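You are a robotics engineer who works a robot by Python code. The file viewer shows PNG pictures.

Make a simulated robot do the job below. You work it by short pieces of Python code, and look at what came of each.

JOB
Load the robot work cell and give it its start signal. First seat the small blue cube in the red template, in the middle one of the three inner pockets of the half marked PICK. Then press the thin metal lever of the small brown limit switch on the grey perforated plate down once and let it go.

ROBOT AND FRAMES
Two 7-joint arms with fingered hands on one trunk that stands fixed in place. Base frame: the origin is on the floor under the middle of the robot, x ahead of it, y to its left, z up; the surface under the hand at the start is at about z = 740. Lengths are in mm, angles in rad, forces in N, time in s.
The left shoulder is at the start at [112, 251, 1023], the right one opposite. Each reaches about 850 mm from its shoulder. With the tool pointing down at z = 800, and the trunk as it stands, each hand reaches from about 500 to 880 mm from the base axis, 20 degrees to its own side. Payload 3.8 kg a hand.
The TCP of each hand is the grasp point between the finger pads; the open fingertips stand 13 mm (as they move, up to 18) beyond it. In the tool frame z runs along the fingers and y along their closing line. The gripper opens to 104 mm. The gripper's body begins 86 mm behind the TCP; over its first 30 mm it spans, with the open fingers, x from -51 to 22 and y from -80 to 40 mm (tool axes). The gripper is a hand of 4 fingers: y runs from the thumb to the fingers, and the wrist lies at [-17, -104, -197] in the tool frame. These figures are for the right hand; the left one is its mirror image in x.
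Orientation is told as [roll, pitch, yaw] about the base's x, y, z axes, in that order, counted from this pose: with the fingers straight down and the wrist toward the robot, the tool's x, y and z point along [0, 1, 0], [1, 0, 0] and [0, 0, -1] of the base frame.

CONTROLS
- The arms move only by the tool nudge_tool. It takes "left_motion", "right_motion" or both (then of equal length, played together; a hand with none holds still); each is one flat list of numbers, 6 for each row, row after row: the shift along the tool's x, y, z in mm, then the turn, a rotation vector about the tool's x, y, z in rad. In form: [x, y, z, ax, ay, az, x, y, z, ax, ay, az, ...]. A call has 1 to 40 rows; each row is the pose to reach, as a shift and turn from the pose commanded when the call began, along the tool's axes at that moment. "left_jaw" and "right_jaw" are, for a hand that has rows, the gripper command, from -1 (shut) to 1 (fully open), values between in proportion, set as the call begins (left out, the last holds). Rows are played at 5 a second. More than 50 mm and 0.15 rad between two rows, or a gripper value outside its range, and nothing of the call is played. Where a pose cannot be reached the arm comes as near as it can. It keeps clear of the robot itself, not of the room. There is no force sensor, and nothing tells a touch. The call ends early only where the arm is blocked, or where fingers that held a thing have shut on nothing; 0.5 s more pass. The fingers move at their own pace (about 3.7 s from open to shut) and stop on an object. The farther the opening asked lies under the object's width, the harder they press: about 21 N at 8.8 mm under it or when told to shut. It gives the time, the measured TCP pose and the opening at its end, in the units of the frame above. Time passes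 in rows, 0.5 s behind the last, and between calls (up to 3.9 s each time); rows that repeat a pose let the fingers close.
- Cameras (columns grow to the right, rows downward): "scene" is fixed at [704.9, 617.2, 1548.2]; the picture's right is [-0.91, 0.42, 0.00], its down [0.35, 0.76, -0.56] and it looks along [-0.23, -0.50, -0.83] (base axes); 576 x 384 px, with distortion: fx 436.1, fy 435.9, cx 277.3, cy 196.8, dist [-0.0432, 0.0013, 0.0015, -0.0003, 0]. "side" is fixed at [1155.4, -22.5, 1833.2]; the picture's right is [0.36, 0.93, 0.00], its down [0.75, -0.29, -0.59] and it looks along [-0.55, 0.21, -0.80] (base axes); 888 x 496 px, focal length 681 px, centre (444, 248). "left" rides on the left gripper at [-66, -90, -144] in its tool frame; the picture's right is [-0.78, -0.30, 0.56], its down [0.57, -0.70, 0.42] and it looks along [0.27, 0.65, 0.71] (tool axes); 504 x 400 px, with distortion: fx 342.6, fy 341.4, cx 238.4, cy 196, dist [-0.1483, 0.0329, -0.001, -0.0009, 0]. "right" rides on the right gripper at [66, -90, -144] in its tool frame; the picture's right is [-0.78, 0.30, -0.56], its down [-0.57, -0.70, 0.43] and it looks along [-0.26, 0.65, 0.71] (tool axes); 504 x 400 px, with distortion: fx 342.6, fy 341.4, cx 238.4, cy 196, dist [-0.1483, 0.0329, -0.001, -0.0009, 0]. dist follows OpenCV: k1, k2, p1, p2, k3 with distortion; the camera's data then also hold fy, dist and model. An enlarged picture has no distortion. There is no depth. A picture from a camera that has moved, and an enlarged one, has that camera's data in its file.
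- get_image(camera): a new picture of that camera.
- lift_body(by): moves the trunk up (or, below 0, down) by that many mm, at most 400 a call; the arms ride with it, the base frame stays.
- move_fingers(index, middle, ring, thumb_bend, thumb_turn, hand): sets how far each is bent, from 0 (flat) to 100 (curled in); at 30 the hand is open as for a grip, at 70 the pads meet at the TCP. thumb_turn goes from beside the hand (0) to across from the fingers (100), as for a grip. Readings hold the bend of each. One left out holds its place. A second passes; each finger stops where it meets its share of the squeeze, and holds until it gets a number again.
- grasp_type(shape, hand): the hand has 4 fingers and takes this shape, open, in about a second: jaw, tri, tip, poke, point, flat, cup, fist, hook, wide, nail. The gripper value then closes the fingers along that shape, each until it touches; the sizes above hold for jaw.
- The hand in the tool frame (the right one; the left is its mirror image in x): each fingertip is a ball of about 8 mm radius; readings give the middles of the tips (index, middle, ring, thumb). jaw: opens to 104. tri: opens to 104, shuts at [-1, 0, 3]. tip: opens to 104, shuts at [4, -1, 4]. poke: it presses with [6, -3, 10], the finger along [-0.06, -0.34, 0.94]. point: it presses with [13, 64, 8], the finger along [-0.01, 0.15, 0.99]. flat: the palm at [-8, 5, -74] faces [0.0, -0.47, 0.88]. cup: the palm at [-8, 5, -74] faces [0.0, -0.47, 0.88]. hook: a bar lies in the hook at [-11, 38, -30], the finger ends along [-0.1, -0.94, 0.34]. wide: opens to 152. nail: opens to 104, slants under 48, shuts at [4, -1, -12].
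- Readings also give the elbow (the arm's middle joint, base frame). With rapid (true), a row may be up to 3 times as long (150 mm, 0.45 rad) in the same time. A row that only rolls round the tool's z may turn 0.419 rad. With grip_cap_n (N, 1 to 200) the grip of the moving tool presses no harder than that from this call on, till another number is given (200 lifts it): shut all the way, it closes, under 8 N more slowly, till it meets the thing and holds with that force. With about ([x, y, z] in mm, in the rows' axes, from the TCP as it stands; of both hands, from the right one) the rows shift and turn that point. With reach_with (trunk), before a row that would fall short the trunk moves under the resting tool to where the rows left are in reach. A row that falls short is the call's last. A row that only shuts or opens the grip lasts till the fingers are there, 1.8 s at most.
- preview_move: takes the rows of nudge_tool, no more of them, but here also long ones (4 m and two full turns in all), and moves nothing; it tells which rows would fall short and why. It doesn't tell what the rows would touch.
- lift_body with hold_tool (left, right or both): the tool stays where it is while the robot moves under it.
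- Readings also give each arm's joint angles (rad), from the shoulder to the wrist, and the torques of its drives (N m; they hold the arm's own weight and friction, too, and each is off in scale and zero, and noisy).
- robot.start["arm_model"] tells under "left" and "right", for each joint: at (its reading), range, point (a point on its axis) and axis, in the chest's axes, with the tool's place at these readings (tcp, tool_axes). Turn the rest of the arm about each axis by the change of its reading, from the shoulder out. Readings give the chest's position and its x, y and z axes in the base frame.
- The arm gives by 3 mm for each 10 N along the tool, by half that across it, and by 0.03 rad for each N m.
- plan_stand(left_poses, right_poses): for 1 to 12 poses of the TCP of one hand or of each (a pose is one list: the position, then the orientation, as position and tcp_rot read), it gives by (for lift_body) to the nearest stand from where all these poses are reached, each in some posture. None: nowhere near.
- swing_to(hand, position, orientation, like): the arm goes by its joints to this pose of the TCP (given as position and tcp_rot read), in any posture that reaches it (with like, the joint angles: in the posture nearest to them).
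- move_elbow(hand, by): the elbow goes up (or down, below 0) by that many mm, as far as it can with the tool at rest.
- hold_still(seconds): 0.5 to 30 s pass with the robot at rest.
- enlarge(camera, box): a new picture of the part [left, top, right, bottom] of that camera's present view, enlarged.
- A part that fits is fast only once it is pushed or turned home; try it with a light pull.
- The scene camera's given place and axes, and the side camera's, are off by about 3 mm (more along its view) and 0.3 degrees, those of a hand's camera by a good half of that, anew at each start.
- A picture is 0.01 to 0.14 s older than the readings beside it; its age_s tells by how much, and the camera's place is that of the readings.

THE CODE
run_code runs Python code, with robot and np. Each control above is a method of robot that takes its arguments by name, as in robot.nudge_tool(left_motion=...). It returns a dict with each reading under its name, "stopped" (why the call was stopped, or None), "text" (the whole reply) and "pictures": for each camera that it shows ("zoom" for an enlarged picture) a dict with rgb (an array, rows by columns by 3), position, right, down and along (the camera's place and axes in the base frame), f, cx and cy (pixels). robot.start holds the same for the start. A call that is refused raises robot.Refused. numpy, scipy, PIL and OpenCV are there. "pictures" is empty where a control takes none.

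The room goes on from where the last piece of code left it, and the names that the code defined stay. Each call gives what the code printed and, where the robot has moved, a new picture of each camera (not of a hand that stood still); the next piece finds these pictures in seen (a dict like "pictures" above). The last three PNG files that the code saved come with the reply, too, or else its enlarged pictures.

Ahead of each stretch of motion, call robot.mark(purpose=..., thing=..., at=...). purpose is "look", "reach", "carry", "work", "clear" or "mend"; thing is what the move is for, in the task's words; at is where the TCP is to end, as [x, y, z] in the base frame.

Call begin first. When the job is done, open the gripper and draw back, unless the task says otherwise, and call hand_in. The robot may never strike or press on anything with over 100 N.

Request:
begin()

```text
The code runs in /workdir/runs/start0.
time_s: 0.0
left_position: [415.0, 436.0, 1066.1]
left_tcp_rot: [-0.003, 0.001, 0.0]
left_grip_width: 103.5
left_shape: jaw
left_bend: [30.0, 30.0, 30.0, 30.0, 98.0]
left_fingertips: [[-11.9, 58.9, 2.3], [10.5, 59.4, 3.9], [34.7, 60.3, 0.8], [-0.2, -59.9, 1.0]]
left_joint angles: [0.632, 1.613, 0.49, 2.066, 1.714, -1.747, 0.524]
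left_joint torques: [5.19, 12.36, 4.6, -2.05, -0.36, 0.7, 0.05]
left_elbow: [127.3, 572.0, 1058.4]
right_position: [552.6, -30.0, 1028.2]
right_tcp_rot: [-0.003, 0.001, -0.001]
right_grip_width: 103.9
right_shape: jaw
right_bend: [30.0, 30.0, 30.0, 30.0, 98.0]
right_fingertips: [[11.3, 59.2, 2.4], [-10.7, 59.8, 4.1], [-34.8, 59.4, -0.1], [0.1, -59.5, 1.7]]
right_joint angles: [1.922, 0.241, -1.025, 1.773, 1.077, -2.018, 1.269]
right_joint torques: [19.34, -0.43, 8.28, -0.67, -1.03, 0.34, 0.01]
right_elbow: [428.9, -302.0, 1070.7]
trunk travel left (down, up): [-178.0, 578.0]
chest position: [96.5, 2.2, 1027.2]
chest axes: [[0.9679, -0.0005, -0.2512], [0.0002, 1.0, -0.0014], [0.2512, 0.0013, 0.9679]]
at 0 s; pictures: scene, right, left, side
```

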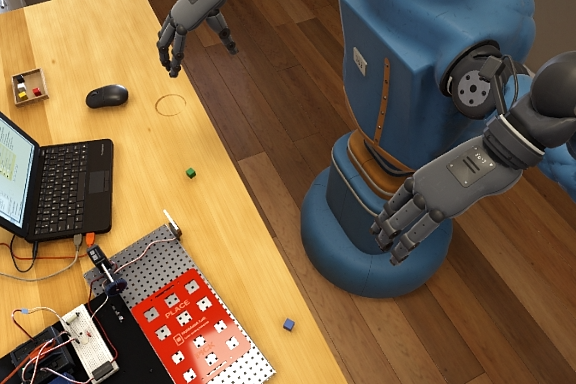

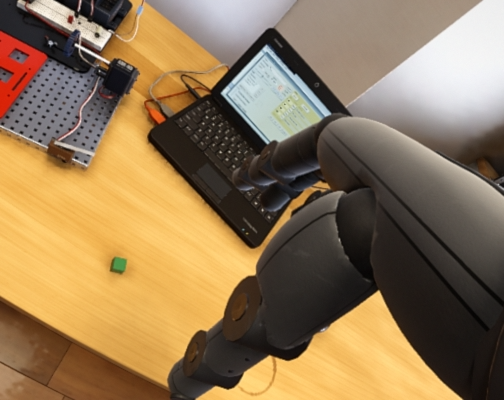

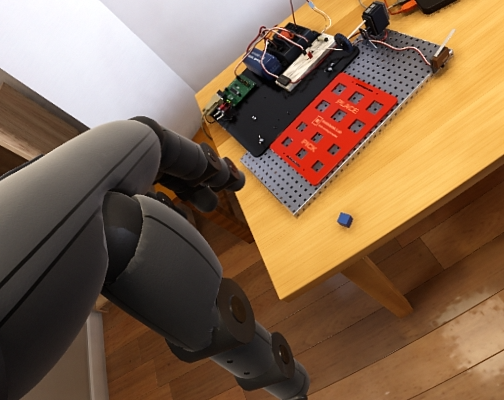

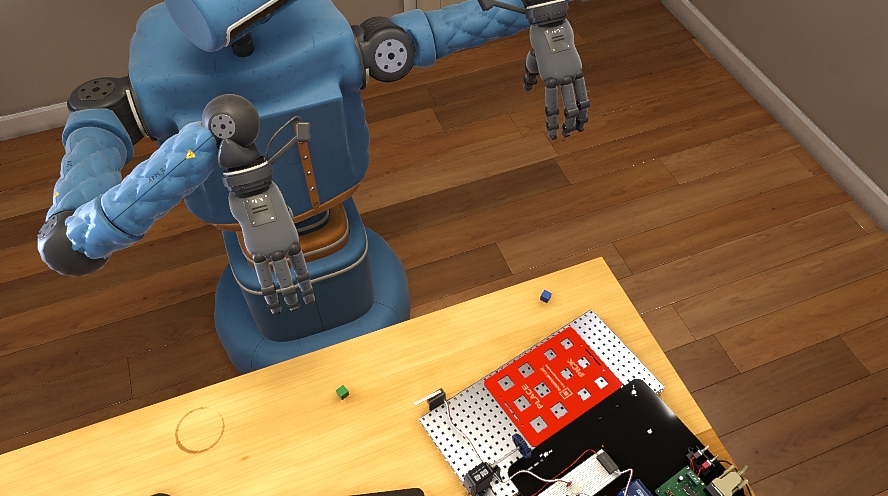

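```python
from PIL import Image
import cv2
S=robot.start
print(S.keys())
for k,v in S['pictures'].items(): print(k,{a:b for a,b in v.items() if a!='rgb'})
print(S['arm_model'])
Z={}
def zoom(cam,box,name=None):
    r=robot.enlarge(camera=cam,box=box)
    p=r['pictures']['zoom']
    if name:
        Z[name]=p
        Image.fromarray(p['rgb']).save(name+'.png')
    print(name,p['rgb'].shape,{a:b for a,b in p.items() if a!='rgb'})
    return p
zoom('scene',[120,255,290,384],'a')
zoom('side',[470,305,650,455],'b')
zoom('left',[260,60,410,200],'c')
```

```text
dict_keys(['stopped', 'text', 'time_s', 'left_position', 'left_tcp_rot', 'left_grip_width', 'left_shape', 'left_bend', 'left_fingertips', 'left_joint angles', 'left_joint torques', 'left_elbow', 'right_position', 'right_tcp_rot', 'right_grip_width', 'right_shape', 'right_bend', 'right_fingertips', 'right_joint angles', 'right_joint torques', 'right_elbow', 'trunk travel left (down, up)', 'chest position', 'chest axes', 'pictures', 'arm_model'])
scene {'position': array([ 704.9,  617.2, 1548.2]), 'right': array([-0.9078,  0.4195,  0.    ]), 'down': array([ 0.3489,  0.755 , -0.5552]), 'along': array([-0.2329, -0.504 , -0.8317]), 'f': 436.1, 'cx': 277.3, 'cy': 196.8, 'fy': 435.9, 'dist': array([-0.0432,  0.0013,  0.0015, -0.0003,  0.    ]), 'model': 'radial', 'age_s': 0.116}
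right {'position': array([ 462.1,   36.3, 1170.3]), 'right': array([ 0.2974, -0.7751,  0.5574]), 'down': array([-0.7008, -0.5738, -0.424 ]), 'along': array([ 0.6484, -0.2645, -0.7138]), 'f': 342.6, 'cx': 238.4, 'cy': 196.0, 'fy': 341.4, 'dist': array([-0.1483,  0.0329, -0.001 , -0.0009,  0.    ]), 'model': 'radial', 'age_s': 0.103}
left {'position': array([ 325.4,  371.8, 1210.3]), 'right': array([-0.298 , -0.7756, -0.5564]), 'down': array([-0.7017,  0.5731, -0.4233]), 'along': array([ 0.6472,  0.2643, -0.715 ]), 'f': 342.6, 'cx': 238.4, 'cy': 196.0, 'fy': 341.4, 'dist': array([-0.1483,  0.0329, -0.001 , -0.0009,  0.    ]), 'model': 'radial', 'age_s': 0.109}
side {'position': array([1155.4,  -22.5, 1833.2]), 'right': array([0.3606, 0.9327, 0.    ]), 'down': array([ 0.7505, -0.2901, -0.5938]), 'along': array([-0.5538,  0.2141, -0.8046]), 'f': 681.4, 'cx': 444.0, 'cy': 248.0, 'age_s': 0.113}
{'left': {'at': [0.63233, 1.61216, 0.48974, 2.0663, 1.71339, -1.74742, 0.52308], 'range': [[-1.15192, 2.96706], [-0.40143, 2.56563], [-2.56563, 2.56563], [0.03491, 2.51327], [-2.86234, 2.86234], [-2.00713, 2.00713], [-3.00197, 3.00197]], 'point': [[15.6, 180.2, 0.4], [15.6, 249.3, 0.5], [13.2, 345.9, 3.8], [20.3, 570.8, 38.3], [62.9, 549.5, 126.0], [141.9, 449.8, 283.3], [185.1, 449.8, 249.2]], 'axis': [[0.0003, -1.0, -0.0013], [0.8042, -0.0005, 0.5943], [0.0249, -0.9991, -0.0345], [0.9023, 0.0373, -0.4295], [-0.3905, 0.493, -0.7775], [-0.3092, -0.8657, -0.3937], [-0.785, -0.0013, 0.6195]], 'slides': [False, False, False, False, False, False, False], 'tcp': [292.9, 433.3, 119.7], 'tool_axes': [[-0.0003, 1.0, 0.0018], [0.9672, -0.0002, 0.2541], [0.2541, 0.0018, -0.9672]]}, 'right': {'at': [1.92126, 0.24103, -1.02503, 1.7736, 1.07669, -2.01725, 1.26833], 'range': [[-1.15192, 2.96706], [-0.40143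, 2.56563], [-2.56563, 2.56563], [0.03491, 2.51327], [-2.86234, 2.86234], [-2.00713, 2.00713], [-3.00197, 3.00197]], 'point': [[15.7, -183.0, -0.1], [15.8, -252.0, -0.1], [103.8, -275.1, 32.4], [309.7, -304.5, 125.0], [319.7, -224.5, 183.7], [284.7, -50.4, 280.7], [327.9, -50.4, 246.7]], 'axis': [[0.0003, -1.0, -0.0013], [0.3471, 0.0013, -0.9378], [0.9108, -0.2388, 0.3368], [-0.4127, -0.5053, 0.7579], [-0.1729, 0.8604, 0.4794], [0.5916, -0.2985, 0.749], [0.785, 0.0012, -0.6195]], 'slides': [False, False, False, False, False, False, False], 'tcp': [435.6, -33.3, 117.2], 'tool_axes': [[-0.0005, 1.0, 0.0013], [0.9672, 0.0002, 0.2541], [0.2541, 0.0014, -0.9672]]}}
a (384, 576, 3) {'position': array([ 704.9,  617.2, 1548.2]), 'right': array([-0.9078,  0.4195,  0.    ]), 'down': array([ 0.3489,  0.755 , -0.5552]), 'along': array([-0.2329, -0.504 , -0.8317]), 'f': 1276.8, 'cx': 502.1, 'cy': -170.6, 'age_s': 0.116}
b (496, 888, 3) {'position': array([1155.4,  -22.5, 1833.2]), 'right': array([0.3606, 0.9327, 0.    ]), 'down': array([ 0.7505, -0.2901, -0.5938]), 'along': array([-0.5538,  0.2141, -0.8046]), 'f': 2253.1, 'cx': 60.4, 'cy': -188.5, 'age_s': 0.113}
c (396, 504, 3) {'position': array([ 325.4,  371.8, 1210.3]), 'right': array([-0.298 , -0.7756, -0.5564]), 'down': array([-0.7017,  0.5731, -0.4233]), 'along': array([ 0.6472,  0.2643, -0.715 ]), 'f': 905.8, 'cx': -18.8, 'cy': 384.3, 'age_s': 0.109}
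at 0 s; pictures: a.png, b.png, c.png
```

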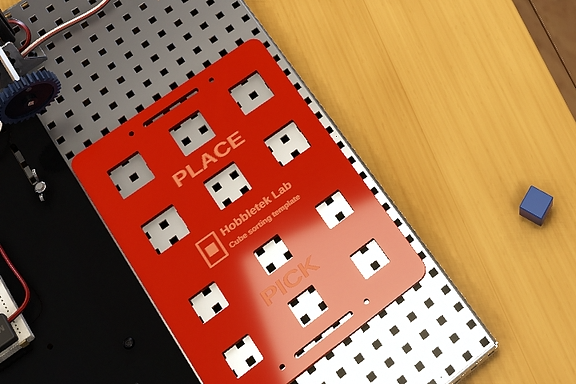

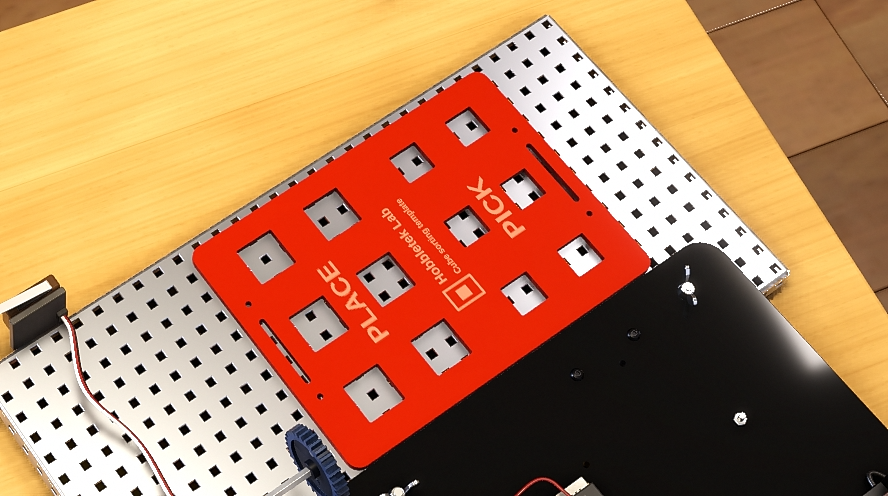

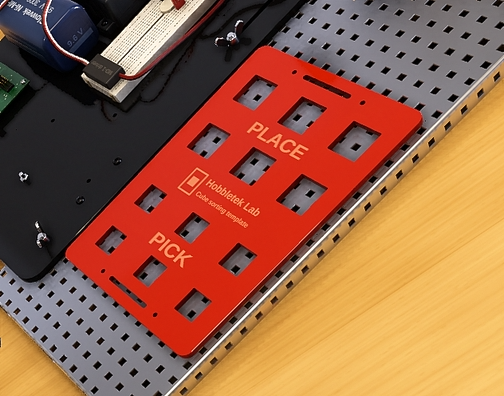

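```python
zoom('scene',[176,325,224,357],'p_scene')
zoom('side',[545,360,590,386],'p_side')
zoom('left',[298,122,338,154],'p_left')
```

```text
p_scene (384, 576, 3) {'position': array([ 704.9,  617.2, 1548.2]), 'right': array([-0.9078,  0.4195,  0.    ]), 'down': array([ 0.3489,  0.755 , -0.5552]), 'along': array([-0.2329, -0.504 , -0.8317]), 'f': 5130.7, 'cx': 1201.9, 'cy': -1513.9, 'age_s': 0.116}
p_side (496, 888, 3) {'position': array([1155.4,  -22.5, 1833.2]), 'right': array([0.3606, 0.9327, 0.    ]), 'down': array([ 0.7505, -0.2901, -0.5938]), 'along': array([-0.5538,  0.2141, -0.8046]), 'f': 10902.0, 'cx': -1532.0, 'cy': -1752.0, 'age_s': 0.113}
p_left (396, 504, 3) {'position': array([ 325.4,  371.8, 1210.3]), 'right': array([-0.298 , -0.7756, -0.5564]), 'down': array([-0.7017,  0.5731, -0.4233]), 'along': array([ 0.6472,  0.2643, -0.715 ]), 'f': 4073.6, 'cx': -709.4, 'cy': 899.8, 'age_s': 0.109}
at 0 s; pictures: p_scene.png, p_side.png, p_left.png
```

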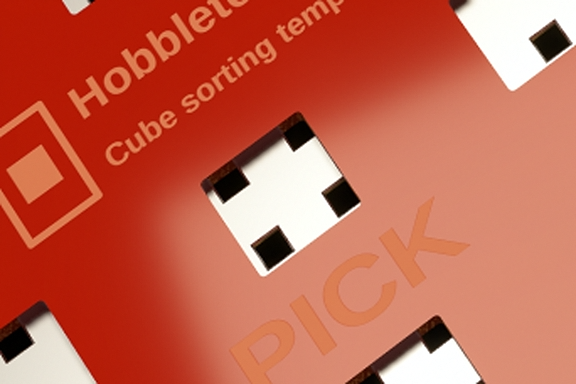

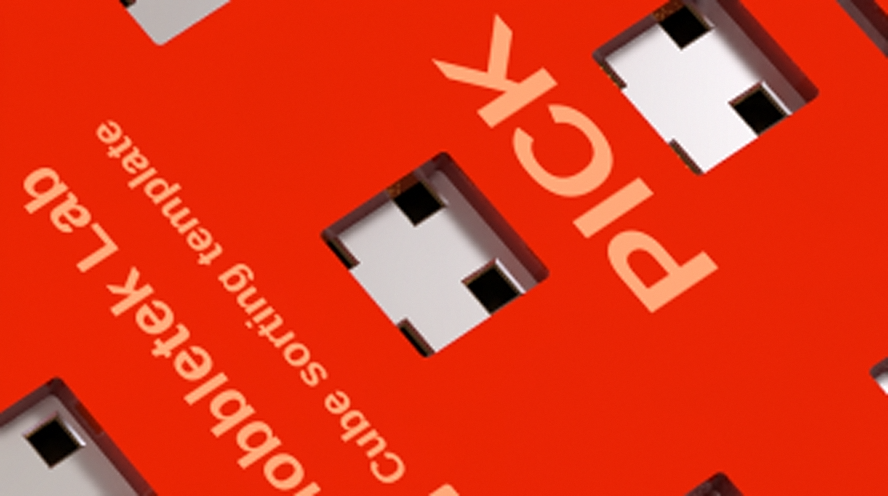

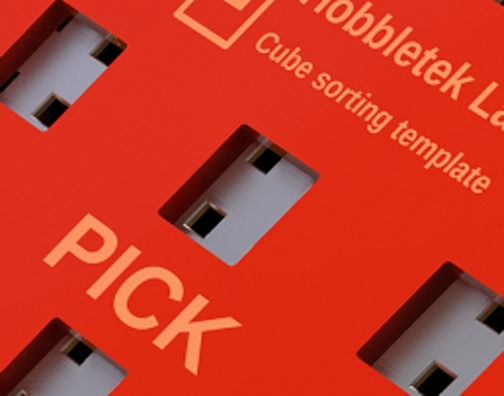

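```python
zoom('scene',[265,309,313,341],'c_scene')
zoom('side',[523,283,568,309],'c_side')
zoom('left',[325,204,365,236],'c_left')
```

```text
c_scene (384, 576, 3) {'position': array([ 704.9,  617.2, 1548.2]), 'right': array([-0.9078,  0.4195,  0.    ]), 'down': array([ 0.3489,  0.755 , -0.5552]), 'along': array([-0.2329, -0.504 , -0.8317]), 'f': 5171.5, 'cx': 148.9, 'cy': -1333.4, 'age_s': 0.116}
c_side (496, 888, 3) {'position': array([1155.4,  -22.5, 1833.2]), 'right': array([0.3606, 0.9327, 0.    ]), 'down': array([ 0.7505, -0.2901, -0.5938]), 'along': array([-0.5538,  0.2141, -0.8046]), 'f': 10902.0, 'cx': -1180.0, 'cy': -520.0, 'age_s': 0.113}
c_left (396, 504, 3) {'position': array([ 325.4,  371.8, 1210.3]), 'right': array([-0.298 , -0.7756, -0.5564]), 'down': array([-0.7017,  0.5731, -0.4233]), 'along': array([ 0.6472,  0.2643, -0.715 ]), 'f': 4089.6, 'cx': -1044.5, 'cy': -96.6, 'age_s': 0.109}
at 0 s; pictures: c_scene.png, c_side.png, c_left.png
```

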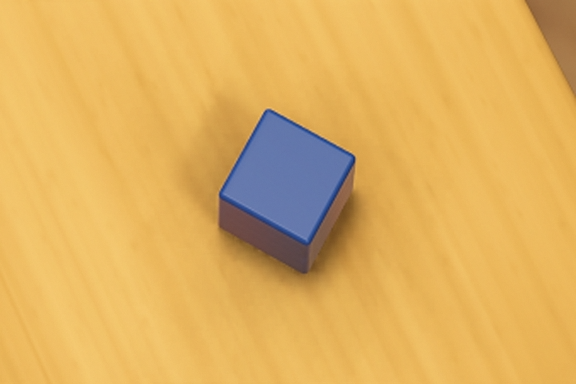

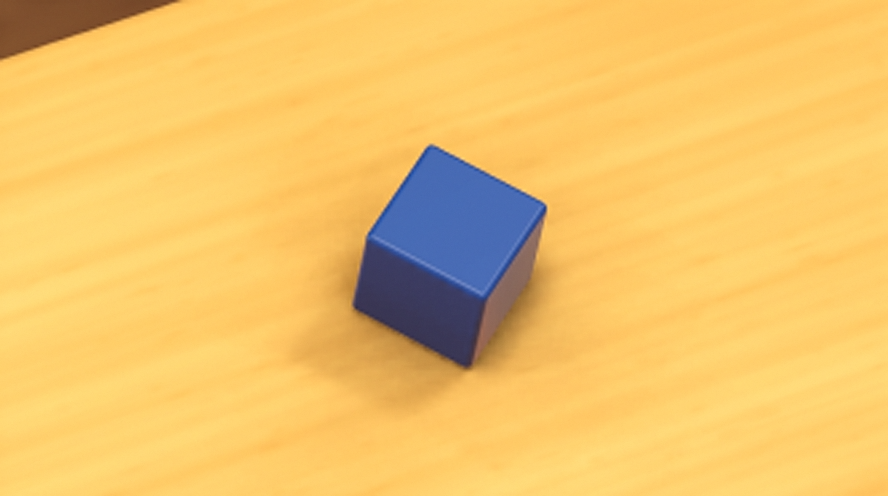

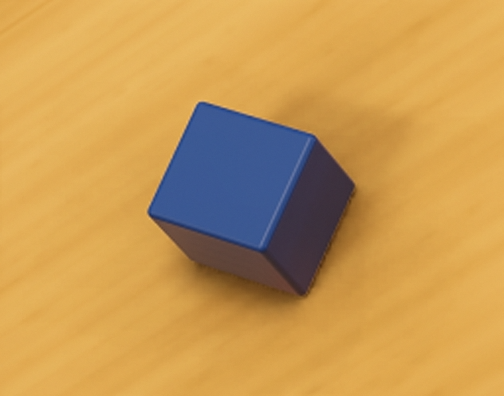

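```python
zoom('scene',[145,204,205,244],'s_scene')
zoom('side',[402,380,467,416],'s_side')
zoom('left',[412,26,472,76],'s_left')
```

```text
s_scene (384, 576, 3) {'position': array([ 704.9,  617.2, 1548.2]), 'right': array([-0.9078,  0.4195,  0.    ]), 'down': array([ 0.3489,  0.755 , -0.5552]), 'along': array([-0.2329, -0.504 , -0.8317]), 'f': 4160.0, 'cx': 1266.6, 'cy': -67.9, 'age_s': 0.116}
s_side (496, 888, 3) {'position': array([1155.4,  -22.5, 1833.2]), 'right': array([0.3606, 0.9327, 0.    ]), 'down': array([ 0.7505, -0.2901, -0.5938]), 'along': array([-0.5538,  0.2141, -0.8046]), 'f': 9308.6, 'cx': 573.8, 'cy': -1801.2, 'age_s': 0.113}
s_left (396, 504, 3) {'position': array([ 325.4,  371.8, 1210.3]), 'right': array([-0.298 , -0.7756, -0.5564]), 'down': array([-0.7017,  0.5731, -0.4233]), 'along': array([ 0.6472,  0.2643, -0.715 ]), 'f': 2154.8, 'cx': -1150.8, 'cy': 1198.3, 'age_s': 0.109}
at 0 s; pictures: s_scene.png, s_side.png, s_left.png
```

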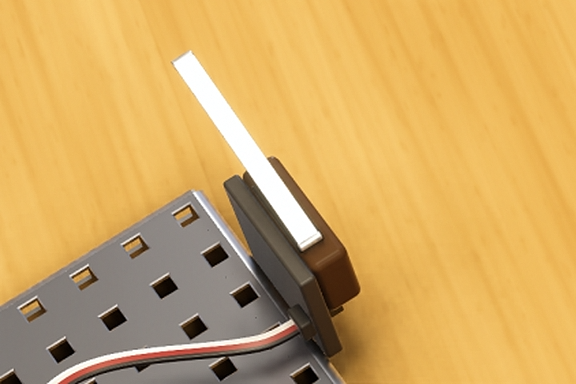

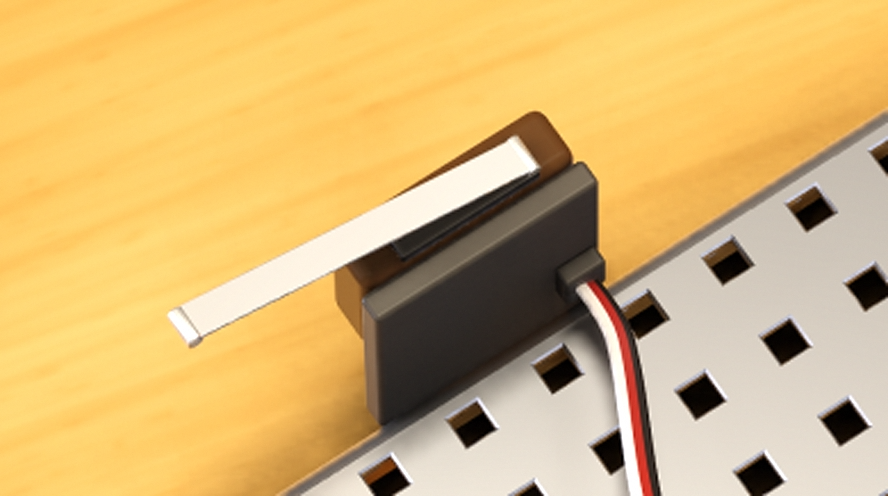

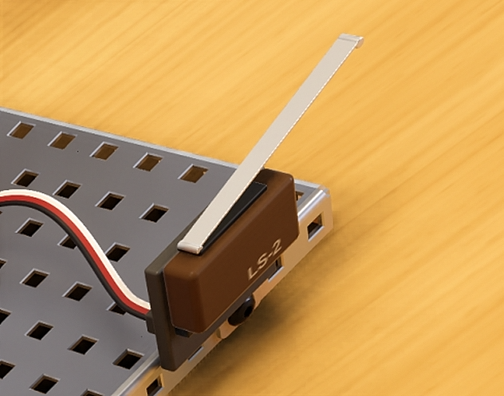

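```python
np.set_printoptions(precision=2,suppress=True,linewidth=150)
zoom('right',[35,125,95,175],'s_right')
def ray(p,u,v):
    if 'dist' in p and p['dist'] is not None:
        K=np.array([[p['f'],0,p['cx']],[0,p.get('fy',p['f']),p['cy']],[0,0,1]])
        x,y=cv2.undistortPoints(np.array([[[u,v]]],float),K,np.array(p['dist']))[0,0]
    else:
        x=(u-p['cx'])/p['f'];y=(v-p['cy'])/p['f']
    d=p['right']*x+p['down']*y+p['along']
    return np.array(p['position'],float),d/np.linalg.norm(d)
def proj(p,X):
    d=np.array(X,float)-p['position']
    x=d@p['right']/(d@p['along']);y=d@p['down']/(d@p['along'])
    if 'dist' in p and p['dist'] is not None:
        k1,k2,p1,p2,k3=p['dist'];r2=x*x+y*y;k=1+k1*r2+k2*r2*r2
        x,y=x*k+2*p1*x*y+p2*(r2+2*x*x),y*k+p1*(r2+2*y*y)+2*p2*x*y
    return np.stack([x*p['f']+p['cx'],y*p.get('fy',p['f'])+p['cy']],-1)
def tri(obs):
    A=np.zeros((3,3));b=np.zeros(3);rs=[]
    for n,u,v in obs:
        o,d=ray(Z[n] if isinstance(n,str) else n,u,v);M=np.eye(3)-np.outer(d,d);A+=M;b+=M@o;rs.append((o,M))
    X=np.linalg.solve(A,b)
    return X,np.array([np.linalg.norm(M@(X-o)) for o,M in rs])
def onz(n,u,v,z):
    o,d=ray(Z[n] if isinstance(n,str) else n,u,v);return o+d*(z-o[2])/d[2]
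pk={'p_scene':[(298,109),(199,182),(263,278),(363,206)],'p_side':[(319,234),(427,359),(551,277),(444,150)],'p_left':[(322,174),(243,122),(156,212),(234,268)]}
for n in pk:
    print(n);print(np.array([onz(n,*q,755) for q in pk[n]]))
cb={'c_scene':[(267,108),(218,194),(308,245),(357,157)],'c_side':[(430,143),(366,237),(485,299),(548,206)],'c_left':[(199,100),(147,215),(266,251),(316,135)]}
for n in cb:
    print(n);print(np.array([onz(n,*q,755) for q in cb[n]]))
```

```text
s_right (396, 504, 3) {'position': array([ 462.1,   36.3, 1170.3]), 'right': array([ 0.3 , -0.78,  0.56]), 'down': array([-0.7 , -0.57, -0.42]), 'along': array([ 0.65, -0.26, -0.71]), 'f': 2512.6, 'cx': 1582.6, 'cy': 553.5, 'age_s': 0.103}
p_scene
[[734.34 350.19 755.  ]
 [751.68 354.33 755.  ]
 [747.5  371.97 755.  ]
 [730.22 368.21 755.  ]]
p_side
[[735.05 355.04 755.  ]
 [752.44 359.18 755.  ]
 [748.65 376.11 755.  ]
 [730.97 372.29 755.  ]]
p_left
[[731.88 351.86 755.  ]
 [749.27 356.04 755.  ]
 [745.22 373.45 755.  ]
 [727.35 369.34 755.  ]]
c_scene
[[579.15 388.85 755.  ]
 [591.79 397.8  755.  ]
 [582.62 410.68 755.  ]
 [569.83 401.62 755.  ]]
c_side
[[571.99 406.1  755.  ]
 [581.07 393.34 755.  ]
 [593.77 402.52 755.  ]
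 [584.89 415.12 755.  ]]
c_left
[[588.58 400.   755.  ]
 [579.2  412.85 755.  ]
 [566.49 403.39 755.  ]
 [575.86 390.88 755.  ]]
at 0 s; pictures: s_right.png
```

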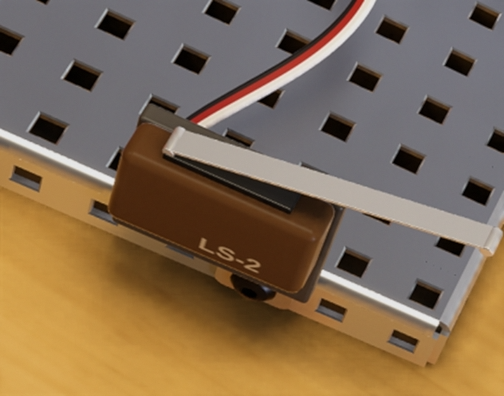

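```python
for i in range(4):
    print('pocket',*tri([(n,*pk[n][i]) for n in pk]))
idx={'c_scene':[0,1,2,3],'c_side':[1,2,3,0],'c_left':[3,0,1,2]}
for i in range(4):
    print('cube',*tri([(n,*cb[n][idx[n][i]]) for n in cb]))
print('lever tip',*tri([('s_scene',182,57),('s_side',183,327),('s_left',351,38),('s_right',492,240)]))
print('lever root',*tri([('s_scene',310,242),('s_side',526,155),('s_left',190,247),('s_right',174,142)]))
print('plate corner',*tri([('s_scene',195,190),('s_left',328,188),('s_right',443,328)]))
for n,a,b in [('c_scene',(308,245),(307,274)),('c_side',(485,299),(470,369)),('c_left',(266,251),(305,298))]:
    P=onz(n,*a,755)
    for z in (738,739,740,741): print(n,z,proj(Z[n],[P[0],P[1],z]),b)
```

```text
pocket [734.14 352.37 755.02] [2.07 2.77 1.78]
pocket [751.52 356.52 755.03] [2.07 2.76 1.74]
pocket [747.54 373.86 754.6 ] [1.93 2.54 1.49]
pocket [729.98 369.95 754.42] [1.85 2.6  1.71]
cube [578.87 391.15 753.5 ] [2.63 3.1  1.92]
cube [591.61 400.24 753.61] [2.72 3.16 1.93]
cube [582.41 413.09 753.16] [2.79 3.15 1.9 ]
cube [569.58 403.87 753.29] [2.62 3.26 1.95]
lever tip [715.74  95.18 794.87] [2.73 2.43 2.31 1.42]
lever root [704.79 142.59 782.96] [2.67 2.71 2.36 1.27]
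plate corner [723.73  97.07 749.24] [2.26 2.15 2.06]
c_scene 738 [305.21 277.8 ] (307, 274)
c_scene 739 [305.37 275.9 ] (307, 274)
c_scene 740 [305.53 273.99] (307, 274)
c_scene 741 [305.69 272.08] (307, 274)
c_side 738 [467.27 376.56] (470, 369)
c_side 739 [468.31 372.08] (470, 369)
c_side 740 [469.34 367.59] (470, 369)
c_side 741 [470.38 363.09] (470, 369)
c_left 738 [311.25 301.35] (305, 298)
c_left 739 [308.64 298.47] (305, 298)
c_left 740 [306.03 295.58] (305, 298)
c_left 741 [303.41 292.67] (305, 298)
at 0 s; pictures: none, as the robot has not moved
```

```python
zoom('scene',[355,190,455,275],'h_scene')
zoom('side',[500,50,620,145],'h_side')
zoom('scene',[145,5,255,85],'hr_scene')
```

```text
h_scene (384, 576, 3) {'position': array([ 704.9,  617.2, 1548.2]), 'right': array([-0.91,  0.42,  0.  ]), 'down': array([ 0.35,  0.76, -0.56]), 'along': array([-0.23, -0.5 , -0.83]), 'f': 1953.6, 'cx': -287.7, 'cy': 31.1, 'age_s': 0.116}
h_side (496, 888, 3) {'position': array([1155.4,  -22.5, 1833.2]), 'right': array([0.36, 0.93, 0.  ]), 'down': array([ 0.75, -0.29, -0.59]), 'along': array([-0.55,  0.21, -0.8 ]), 'f': 3557.5, 'cx': -161.6, 'cy': 1033.8, 'age_s': 0.113}
hr_scene (384, 576, 3) {'position': array([ 704.9,  617.2, 1548.2]), 'right': array([-0.91,  0.42,  0.  ]), 'down': array([ 0.35,  0.76, -0.56]), 'along': array([-0.23, -0.5 , -0.83]), 'f': 2033.0, 'cx': 652.5, 'cy': 907.7, 'age_s': 0.116}
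at 0 s; pictures: h_scene.png, h_side.png, hr_scene.png
```

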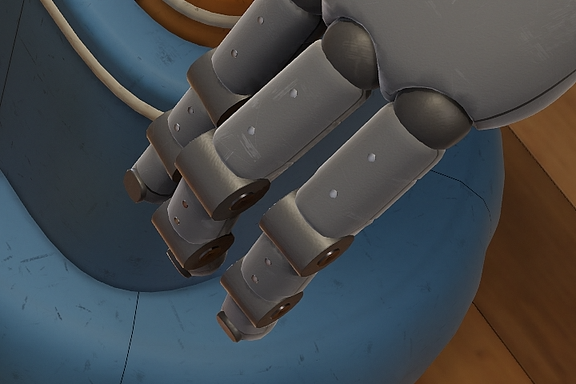

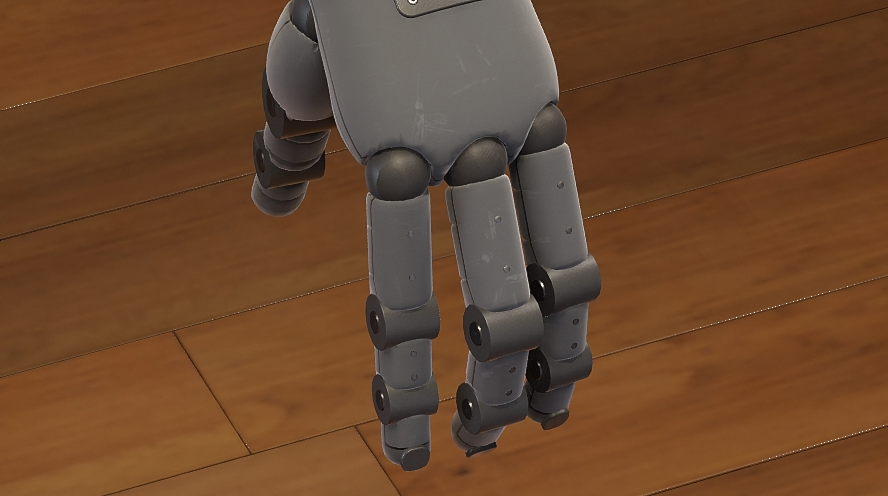

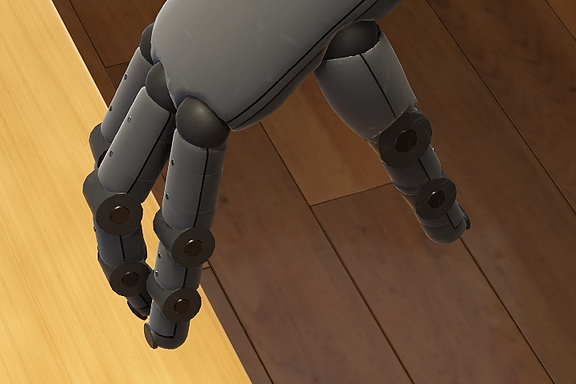

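```python
from scipy.ndimage import map_coordinates, gaussian_filter
from scipy.optimize import least_squares
from scipy.spatial.transform import Rotation as Rot
def show(p,name,pts=None,scale=2,crop=None,lines=None):
    im=p['rgb'].copy()
    x0,y0=0,0
    if crop: x0,y0,x1,y1=crop; im=im[y0:y1,x0:x1]
    im=cv2.resize(im,None,fx=scale,fy=scale,interpolation=cv2.INTER_CUBIC)
    T=lambda q:(int(round((q[0]-x0)*scale*16)),int(round((q[1]-y0)*scale*16)))
    for q in (pts if pts is not None else []): cv2.circle(im,T(q),2*16,(0,255,0),-1,cv2.LINE_AA,4)
    for a,b in (lines or []): cv2.line(im,T(a),T(b),(0,255,0),1,cv2.LINE_AA,4)
    Image.fromarray(im).save(name+'.png')
def fit_edge(img,a,b,w=5,lo=.2,hi=.8):
    a=np.array(a,float);b=np.array(b,float);t=(b-a)/np.linalg.norm(b-a);n=np.array([-t[1],t[0]])
    im=gaussian_filter(img.astype(float),(0.8,0.8,0));s=np.arange(-w,w+.01,.25);P=[]
    for f in np.linspace(lo,hi,25):
        c=a+(b-a)*f;q=c[None]+s[:,None]*n
        pr=np.stack([map_coordinates(im[...,k],[q[:,1]-.5,q[:,0]-.5],order=3) for k in range(3)],-1)
        g=np.linalg.norm(np.gradient(pr,axis=0),axis=1);P.append(q[np.argmax(g)])
    P=np.array(P,np.float32);vx,vy,x,y=cv2.fitLine(P,cv2.DIST_HUBER,0,.01,.01).ravel()
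    return np.cross([x,y,1],[x+vx*100,y+vy*100,1])
def fit_quad(img,c,w=4):
    L=[fit_edge(img,c[i],c[(i+1)%4],w) for i in range(4)]
    out=[]
    for i in range(4):
        h=np.cross(L[i-1],L[i]);out.append(h[:2]/h[2])
    return np.array(out)
pkf={}
for n in pk:
    q=fit_quad(Z[n]['rgb'],pk[n]);pkf[n]=q
    W=np.array([onz(n,*x,754.8) for x in q]);E=np.roll(W,-1,0)-W
    print(n,W.mean(0),np.linalg.norm(E,axis=1),np.degrees(np.arctan2(E[:,1],E[:,0]))%90)
    c=q.mean(0).astype(int)
    show(Z[n],'f_'+n,scale=3,crop=(c[0]-140,c[1]-130,c[0]+140,c[1]+130),lines=[(q[i],q[(i+1)%4]) for i in range(4)])
```

```text
p_scene [741.05 361.11 754.8 ] [17.82 17.59 17.85 18.18] [13.25 13.35 11.35 13.42]
p_side [741.62 365.72 754.8 ] [18.07 17.99 17.76 17.96] [12.92 14.06 12.98 13.08]
p_left [738.52 362.76 754.8 ] [18.04 18.   17.92 18.06] [13.05 12.91 12.85 12.51]
at 0 s; pictures: f_p_scene.png, f_p_side.png, f_p_left.png
```

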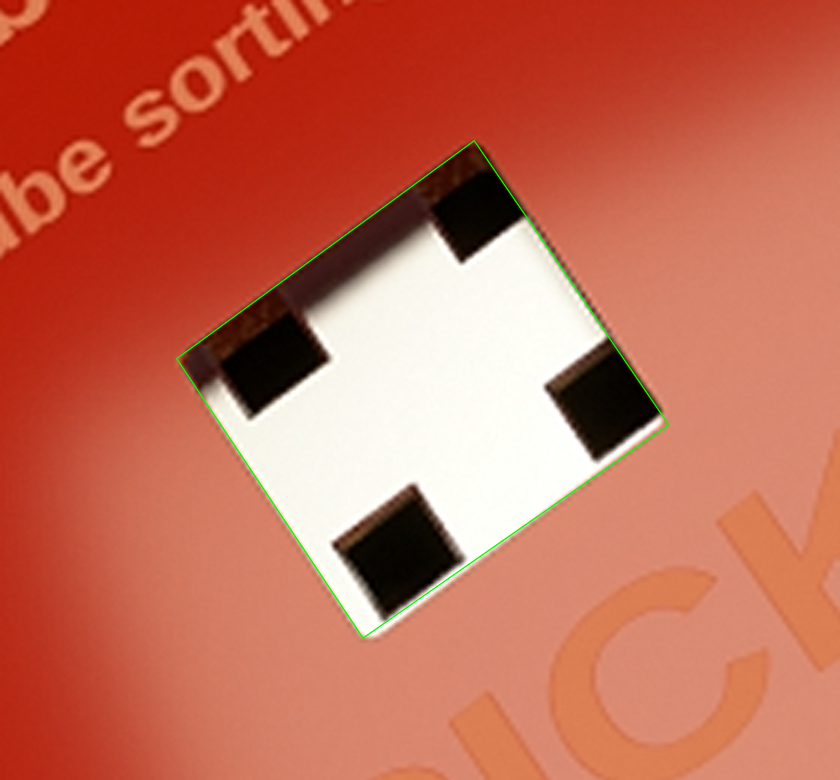

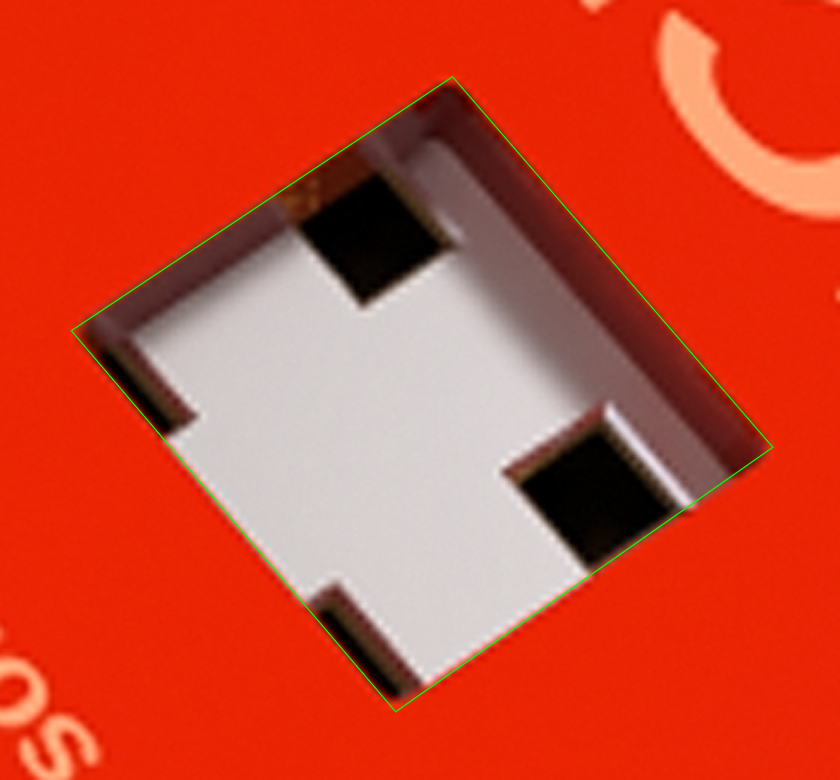

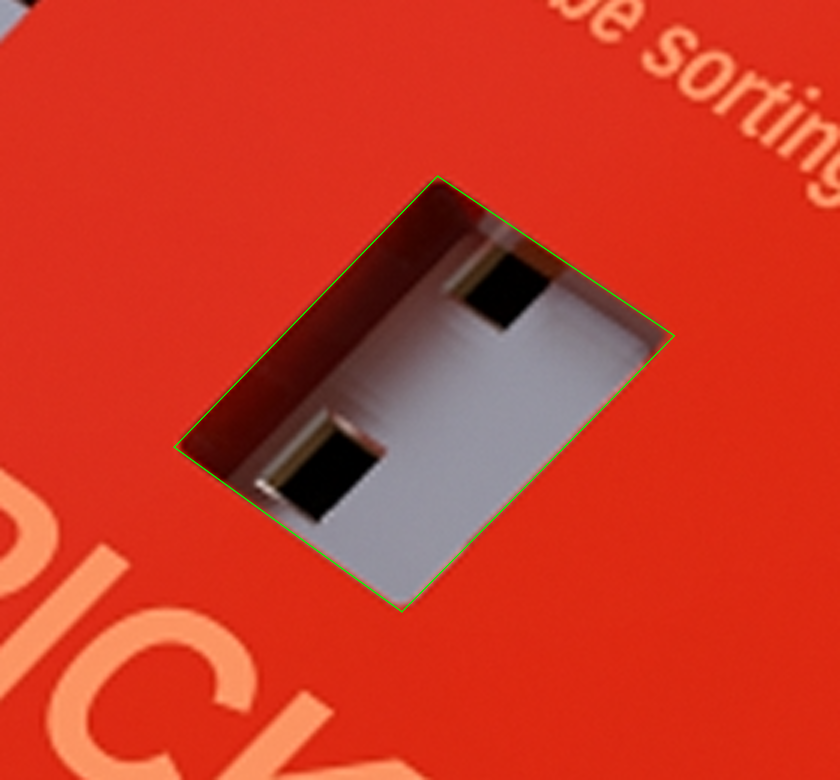

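```python
def fz(n,u,v):
    c=pkf[n].mean(0).astype(int);return (n,c[0]-140+u/3,c[1]-130+v/3)
print(tri([fz('p_scene',329,358),fz('p_left',503,331),fz('p_side',337,582)]))
print(tri([fz('p_scene',414,484),fz('p_left',386,451),fz('p_side',502,471)]))
print(tri([(n,*pkf[n].mean(0)) for n in pkf]))
# cube silhouette fit
def cube_pts(c,R,s):
    return np.array([c+R@(np.array([i,j,k])*s/2) for i in(-1,1) for j in(-1,1) for k in(-1,1)])
CE=[(a,b) for a in range(8) for b in range(a+1,8) if bin(a^b).count('1')==1]
def Rz(a): return Rot.from_euler('z',a).as_matrix()
for n in cb:
    q=fit_quad(Z[n]['rgb'],cb[n],3)
    W=np.array([onz(n,*x,753.4) for x in q]);E=np.roll(W,-1,0)-W
    print(n,W.mean(0),np.linalg.norm(E,axis=1),np.degrees(np.arctan2(E[:,1],E[:,0]))%90)
    c=W.mean(0)-[0,0,7.5]
    P=proj(Z[n],cube_pts(c,Rz(np.radians(35.5)),15))
    m=P.mean(0).astype(int)
    show(Z[n],'f_'+n,scale=3,crop=(m[0]-130,m[1]-130,m[0]+130,m[1]+130),lines=[(P[a],P[b]) for a,b in CE])
```

```text
(array([744.73, 358.36, 750.37]), array([2.02, 1.74, 2.68]))
(array([742.93, 366.07, 750.27]), array([1.96, 1.64, 2.58]))
(array([740.8 , 363.2 , 754.65]), array([2.  , 2.63, 1.73]))
c_scene [580.37 399.23 753.4 ] [15.29 16.02 15.37 16.05] [35.97 35.83 35.87 36.13]
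c_side [582.07 405.06 753.4 ] [15.42 15.97 15.43 15.97] [35.34 35.44 35.36 35.48]
c_left [578.38 402.05 753.4 ] [16.03 16.05 16.06 15.67] [35.57 35.6  36.93 35.71]
at 0 s; pictures: f_c_scene.png, f_c_side.png, f_c_left.png
```

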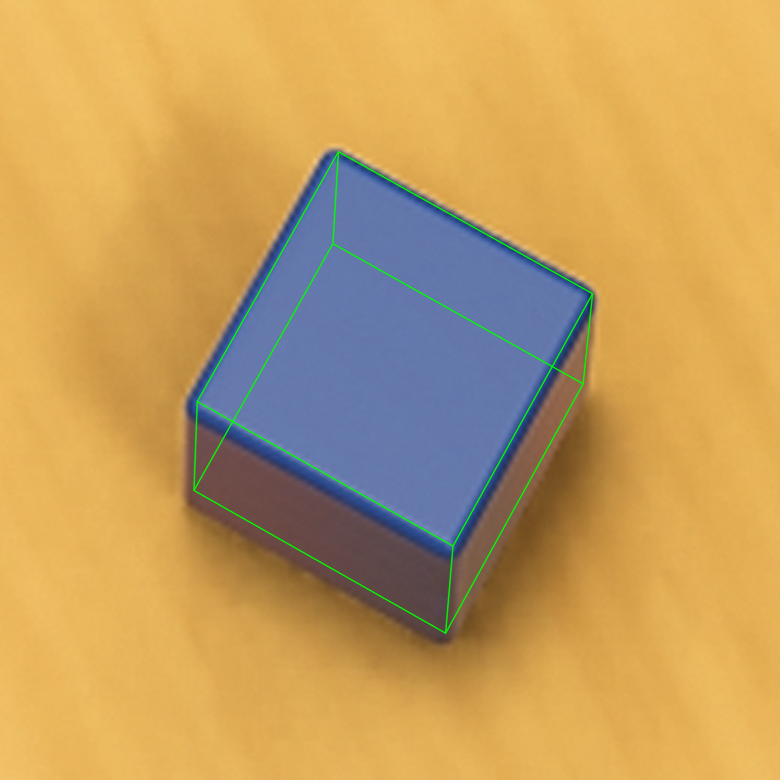

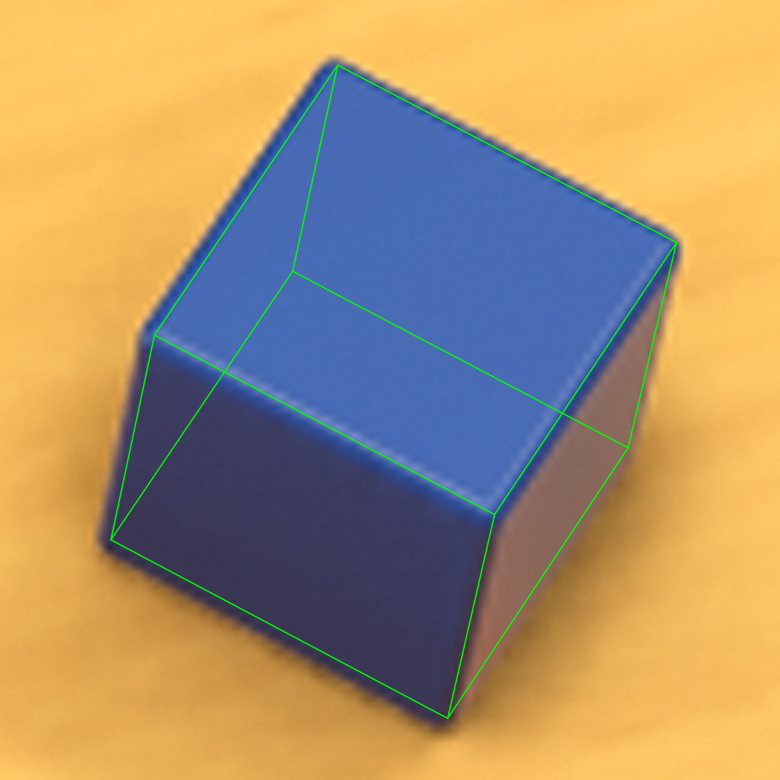

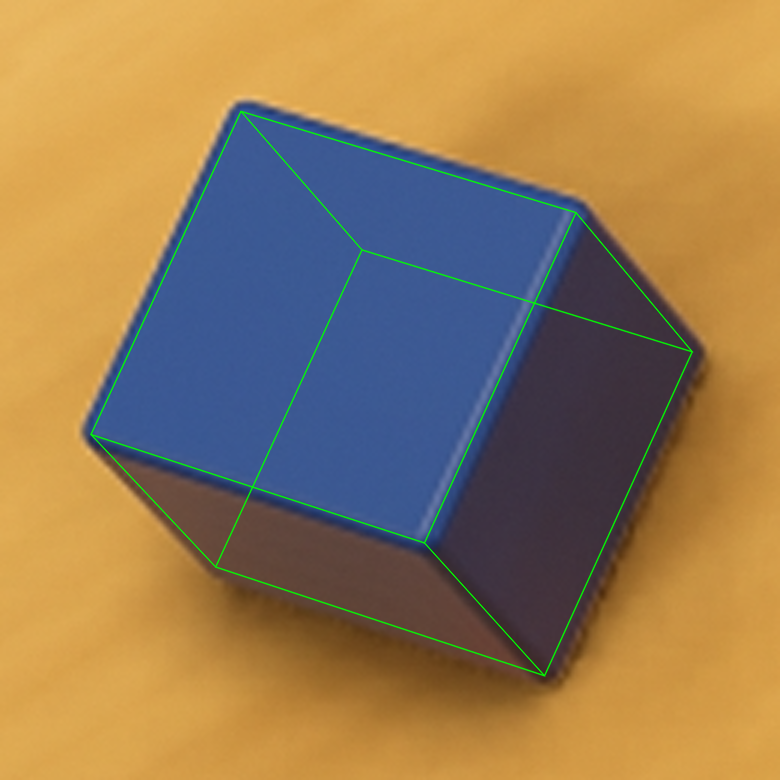

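```python
R0=np.array([[0,1,0],[1,0,0],[0,0,-1.]]).T
def RofE(e): return Rot.from_euler('xyz',e).as_matrix()@R0
def EofR(R): return Rot.from_matrix(R@R0.T).as_euler('xyz')
cmd={'p':np.array(S['left_position'],float),'R':RofE(S['left_tcp_rot'])}
def rows_of(poses,c=None):
    c=c or cmd;out=[]
    for p,R in poses:
        out+=list(c['R'].T@(np.array(p)-c['p']))+list(Rot.from_matrix(c['R'].T@R).as_rotvec())
    return [float(x) for x in out]
for p,yaw in [((580,402,810),35.6),((580,402,753),35.6),((580,402,753),22),((741,363,766),13),((741,363,766),0),((714,105,800),0),((714,105,800),-20)]:
    r=robot.preview_move(left_motion=rows_of([(p,RofE([0,0,np.radians(yaw)]))]))
    print(p,yaw,r['text'])
```

```text
(580, 402, 810) 35.6 every row is in reach
left fingertips at the last pose, as now bent (base frame): [[634.0, 427.0, 808.0], [621.0, 446.0, 807.0], [607.0, 465.0, 811.0], [530.0, 367.0, 810.0]]
(580, 402, 753) 35.6 every row is in reach
left fingertips at the last pose, as now bent (base frame): [[634.0, 427.0, 751.0], [621.0, 446.0, 750.0], [607.0, 466.0, 754.0], [530.0, 367.0, 753.0]]
(580, 402, 753) 22 every row is in reach
left fingertips at the last pose, as now bent (base frame): [[638.0, 413.0, 751.0], [631.0, 435.0, 750.0], [622.0, 457.0, 754.0], [523.0, 380.0, 753.0]]
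(741, 363, 766) 13 every row is in reach
left fingertips at the last pose, as now bent (base frame): [[800.0, 365.0, 764.0], [796.0, 387.0, 763.0], [791.0, 411.0, 767.0], [682.0, 350.0, 766.0]]
(741, 363, 766) 0 every row is in reach
left fingertips at the last pose, as now bent (base frame): [[799.0, 351.0, 764.0], [800.0, 374.0, 763.0], [800.0, 398.0, 767.0], [680.0, 363.0, 766.0]]
(714, 105, 800) 0 left hand would fall short: row 1 (row 1: joint 1, 2 at its end (1 is at the shoulder); short by 65.0 mm and 0.0 rad; another posture of the arm reaches the last pose; with reach_with the robot looks for a place from which the rows are in reach)
left fingertips at the last pose, as now bent (base frame): [[772.0, 93.0, 797.0], [773.0, 116.0, 796.0], [773.0, 140.0, 801.0], [653.0, 105.0, 799.0]]
(714, 105, 800) -20 left hand would fall short: row 1 (row 1: joint 1, 2 at its end (1 is at the shoulder); short by 45.0 mm and 0.035 rad; another posture of the arm reaches the last pose; with reach_with the robot looks for a place from which the rows are in reach)
left fingertips at the last pose, as now bent (base frame): [[764.0, 74.0, 797.0], [773.0, 95.0, 796.0], [781.0, 117.0, 800.0], [657.0, 126.0, 799.0]]
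at 0 s; pictures: scene, side
```

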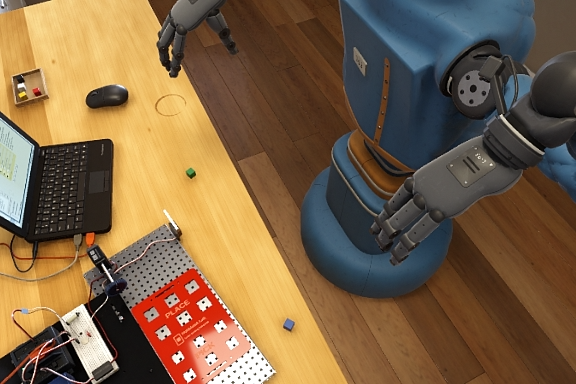

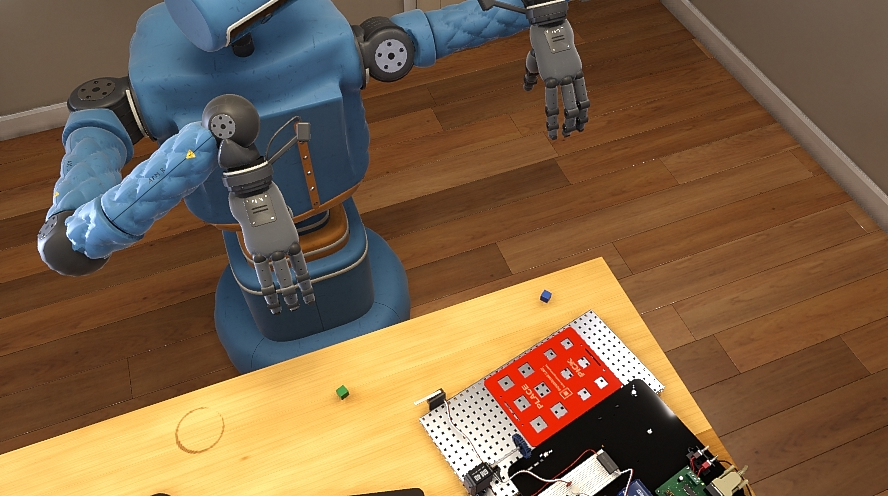

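```python
from scipy.spatial.transform import Slerp
def Ry(d): return RofE([0,0,np.radians(d)])
def seg(p0,Ra,p1,Rb,n,ease=True):
    sl=Slerp([0,1],Rot.from_matrix([Ra,Rb]));out=[]
    for i in range(1,n+1):
        t=i/n
        if ease: t=0.5*t+0.5*(3*t*t-2*t**3)
        out.append((np.array(p0)*(1-t)+np.array(p1)*t,sl(min(t,1)).as_matrix()))
    return out
last={}
def report(r,h='left'):
    last.clear();last.update(r)
    print('stopped',r['stopped'],'t',r['time_s'])
    for k in ['position','tcp_rot','grip_width','bend','fingertips','joint angles','joint torques']: print(k,r.get(h+'_'+k))
def play(poses,h='left',c=None,**kw):
    c=c or cmd
    r=robot.nudge_tool(**{h+'_motion':rows_of(poses,c)},**kw)
    c['p'],c['R']=np.array(poses[-1][0],float),poses[-1][1]
    report(r,h);print('cmd',c['p'],np.round(EofR(c['R']),4).tolist())
    return r
path=seg(cmd['p'],cmd['R'],(578,405,800),Ry(48),10)
pv=robot.preview_move(left_motion=rows_of(path+[((578,405,753),Ry(49)),((739,366,790),Ry(26.5)),((739,366,766),Ry(26.5))]))
print(pv['text'])
if pv['text'].startswith('every row'):
    robot.mark(purpose='reach',thing='small blue cube',at=[578,405,753])
    r=robot.grasp_type(shape='tip',hand='left');report(r)
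    r=play(path,left_jaw=-0.3)
```

```text
every row is in reach
left fingertips at the last pose, as now bent (base frame): [[796.0, 382.0, 764.0], [787.0, 403.0, 763.0], [776.0, 424.0, 767.0], [684.0, 339.0, 766.0]]
stopped None t 0.9
position [414.5, 436.1, 1066.1]
tcp_rot [-0.003, 0.001, 0.0]
grip_width 98.2
bend [32.0, 90.0, 92.0, 30.0, 98.0]
fingertips [[-11.9, 57.2, 3.2], [11.0, -3.7, -41.3], [30.0, -8.6, -48.0], [-0.2, -59.9, 1.0]]
joint angles [0.634, 1.611, 0.49, 2.066, 1.714, -1.749, 0.524]
joint torques [5.05, 12.53, 4.66, -2.23, -0.33, 0.65, 0.05]
stopped None t 4.1
position [576.0, 407.7, 801.1]
tcp_rot [0.002, -0.001, 0.832]
grip_width 37.0
bend [56.0, 93.0, 95.0, 56.0, 100.0]
fingertips [[-9.0, 24.9, 3.8], [11.2, -3.7, -46.2], [30.1, -6.9, -53.8], [0.0, -26.8, 2.8]]
joint angles [-0.538, 2.262, 0.452, 1.99, 1.136, -1.124, 1.955]
joint torques [12.38, 6.43, 5.01, -2.2, -0.57, -0.25, 0.04]
cmd [578. 405. 800.] [0.0, 0.0, 0.8378]
at 4 s; pictures: scene, left, side
```

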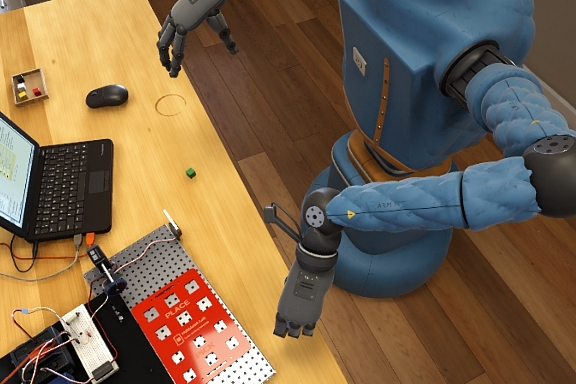

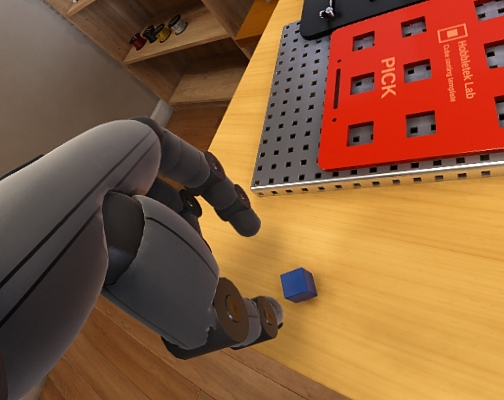

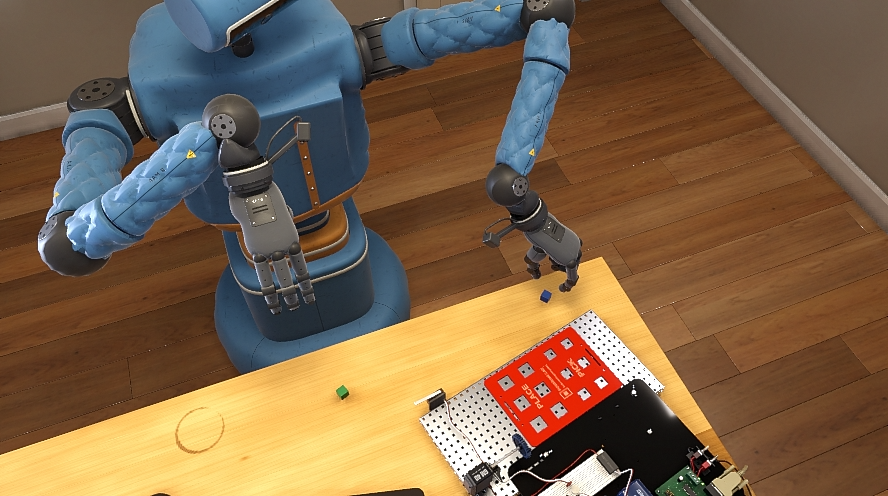

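```python
g=robot.get_image(camera='left');print({k:v for k,v in g.items() if k not in('pictures','text')})
R1=dict(last)
zoom('left',[256,252,340,319],'c_left2')
zoom('left',[376,36,460,103],'p_left2')
zoom('side',[500,245,612,308],'c_side2')
```

```text
{'stopped': None, 'taken': ''}
c_left2 (396, 504, 3) {'position': array([565.2, 297.6, 944.9]), 'right': array([ 0.37, -0.74, -0.56]), 'down': array([-0.9 , -0.13, -0.42]), 'along': array([ 0.24,  0.66, -0.71]), 'f': 1899.2, 'cx': -89.1, 'cy': -313.3, 'age_s': 0.099}
p_left2 (396, 504, 3) {'position': array([565.2, 297.6, 944.9]), 'right': array([ 0.37, -0.74, -0.56]), 'down': array([-0.9 , -0.13, -0.42]), 'along': array([ 0.24,  0.66, -0.71]), 'f': 1679.1, 'cx': -699.3, 'cy': 869.1, 'age_s': 0.099}
c_side2 (496, 888, 3) {'position': array([1155.4,  -22.5, 1833.2]), 'right': array([0.36, 0.93, 0.  ]), 'down': array([ 0.75, -0.29, -0.59]), 'along': array([-0.55,  0.21, -0.8 ]), 'f': 5364.5, 'cx': -437.8, 'cy': 23.6, 'age_s': 0.104}
at 4 s; pictures: c_left2.png, p_left2.png, c_side2.png
```

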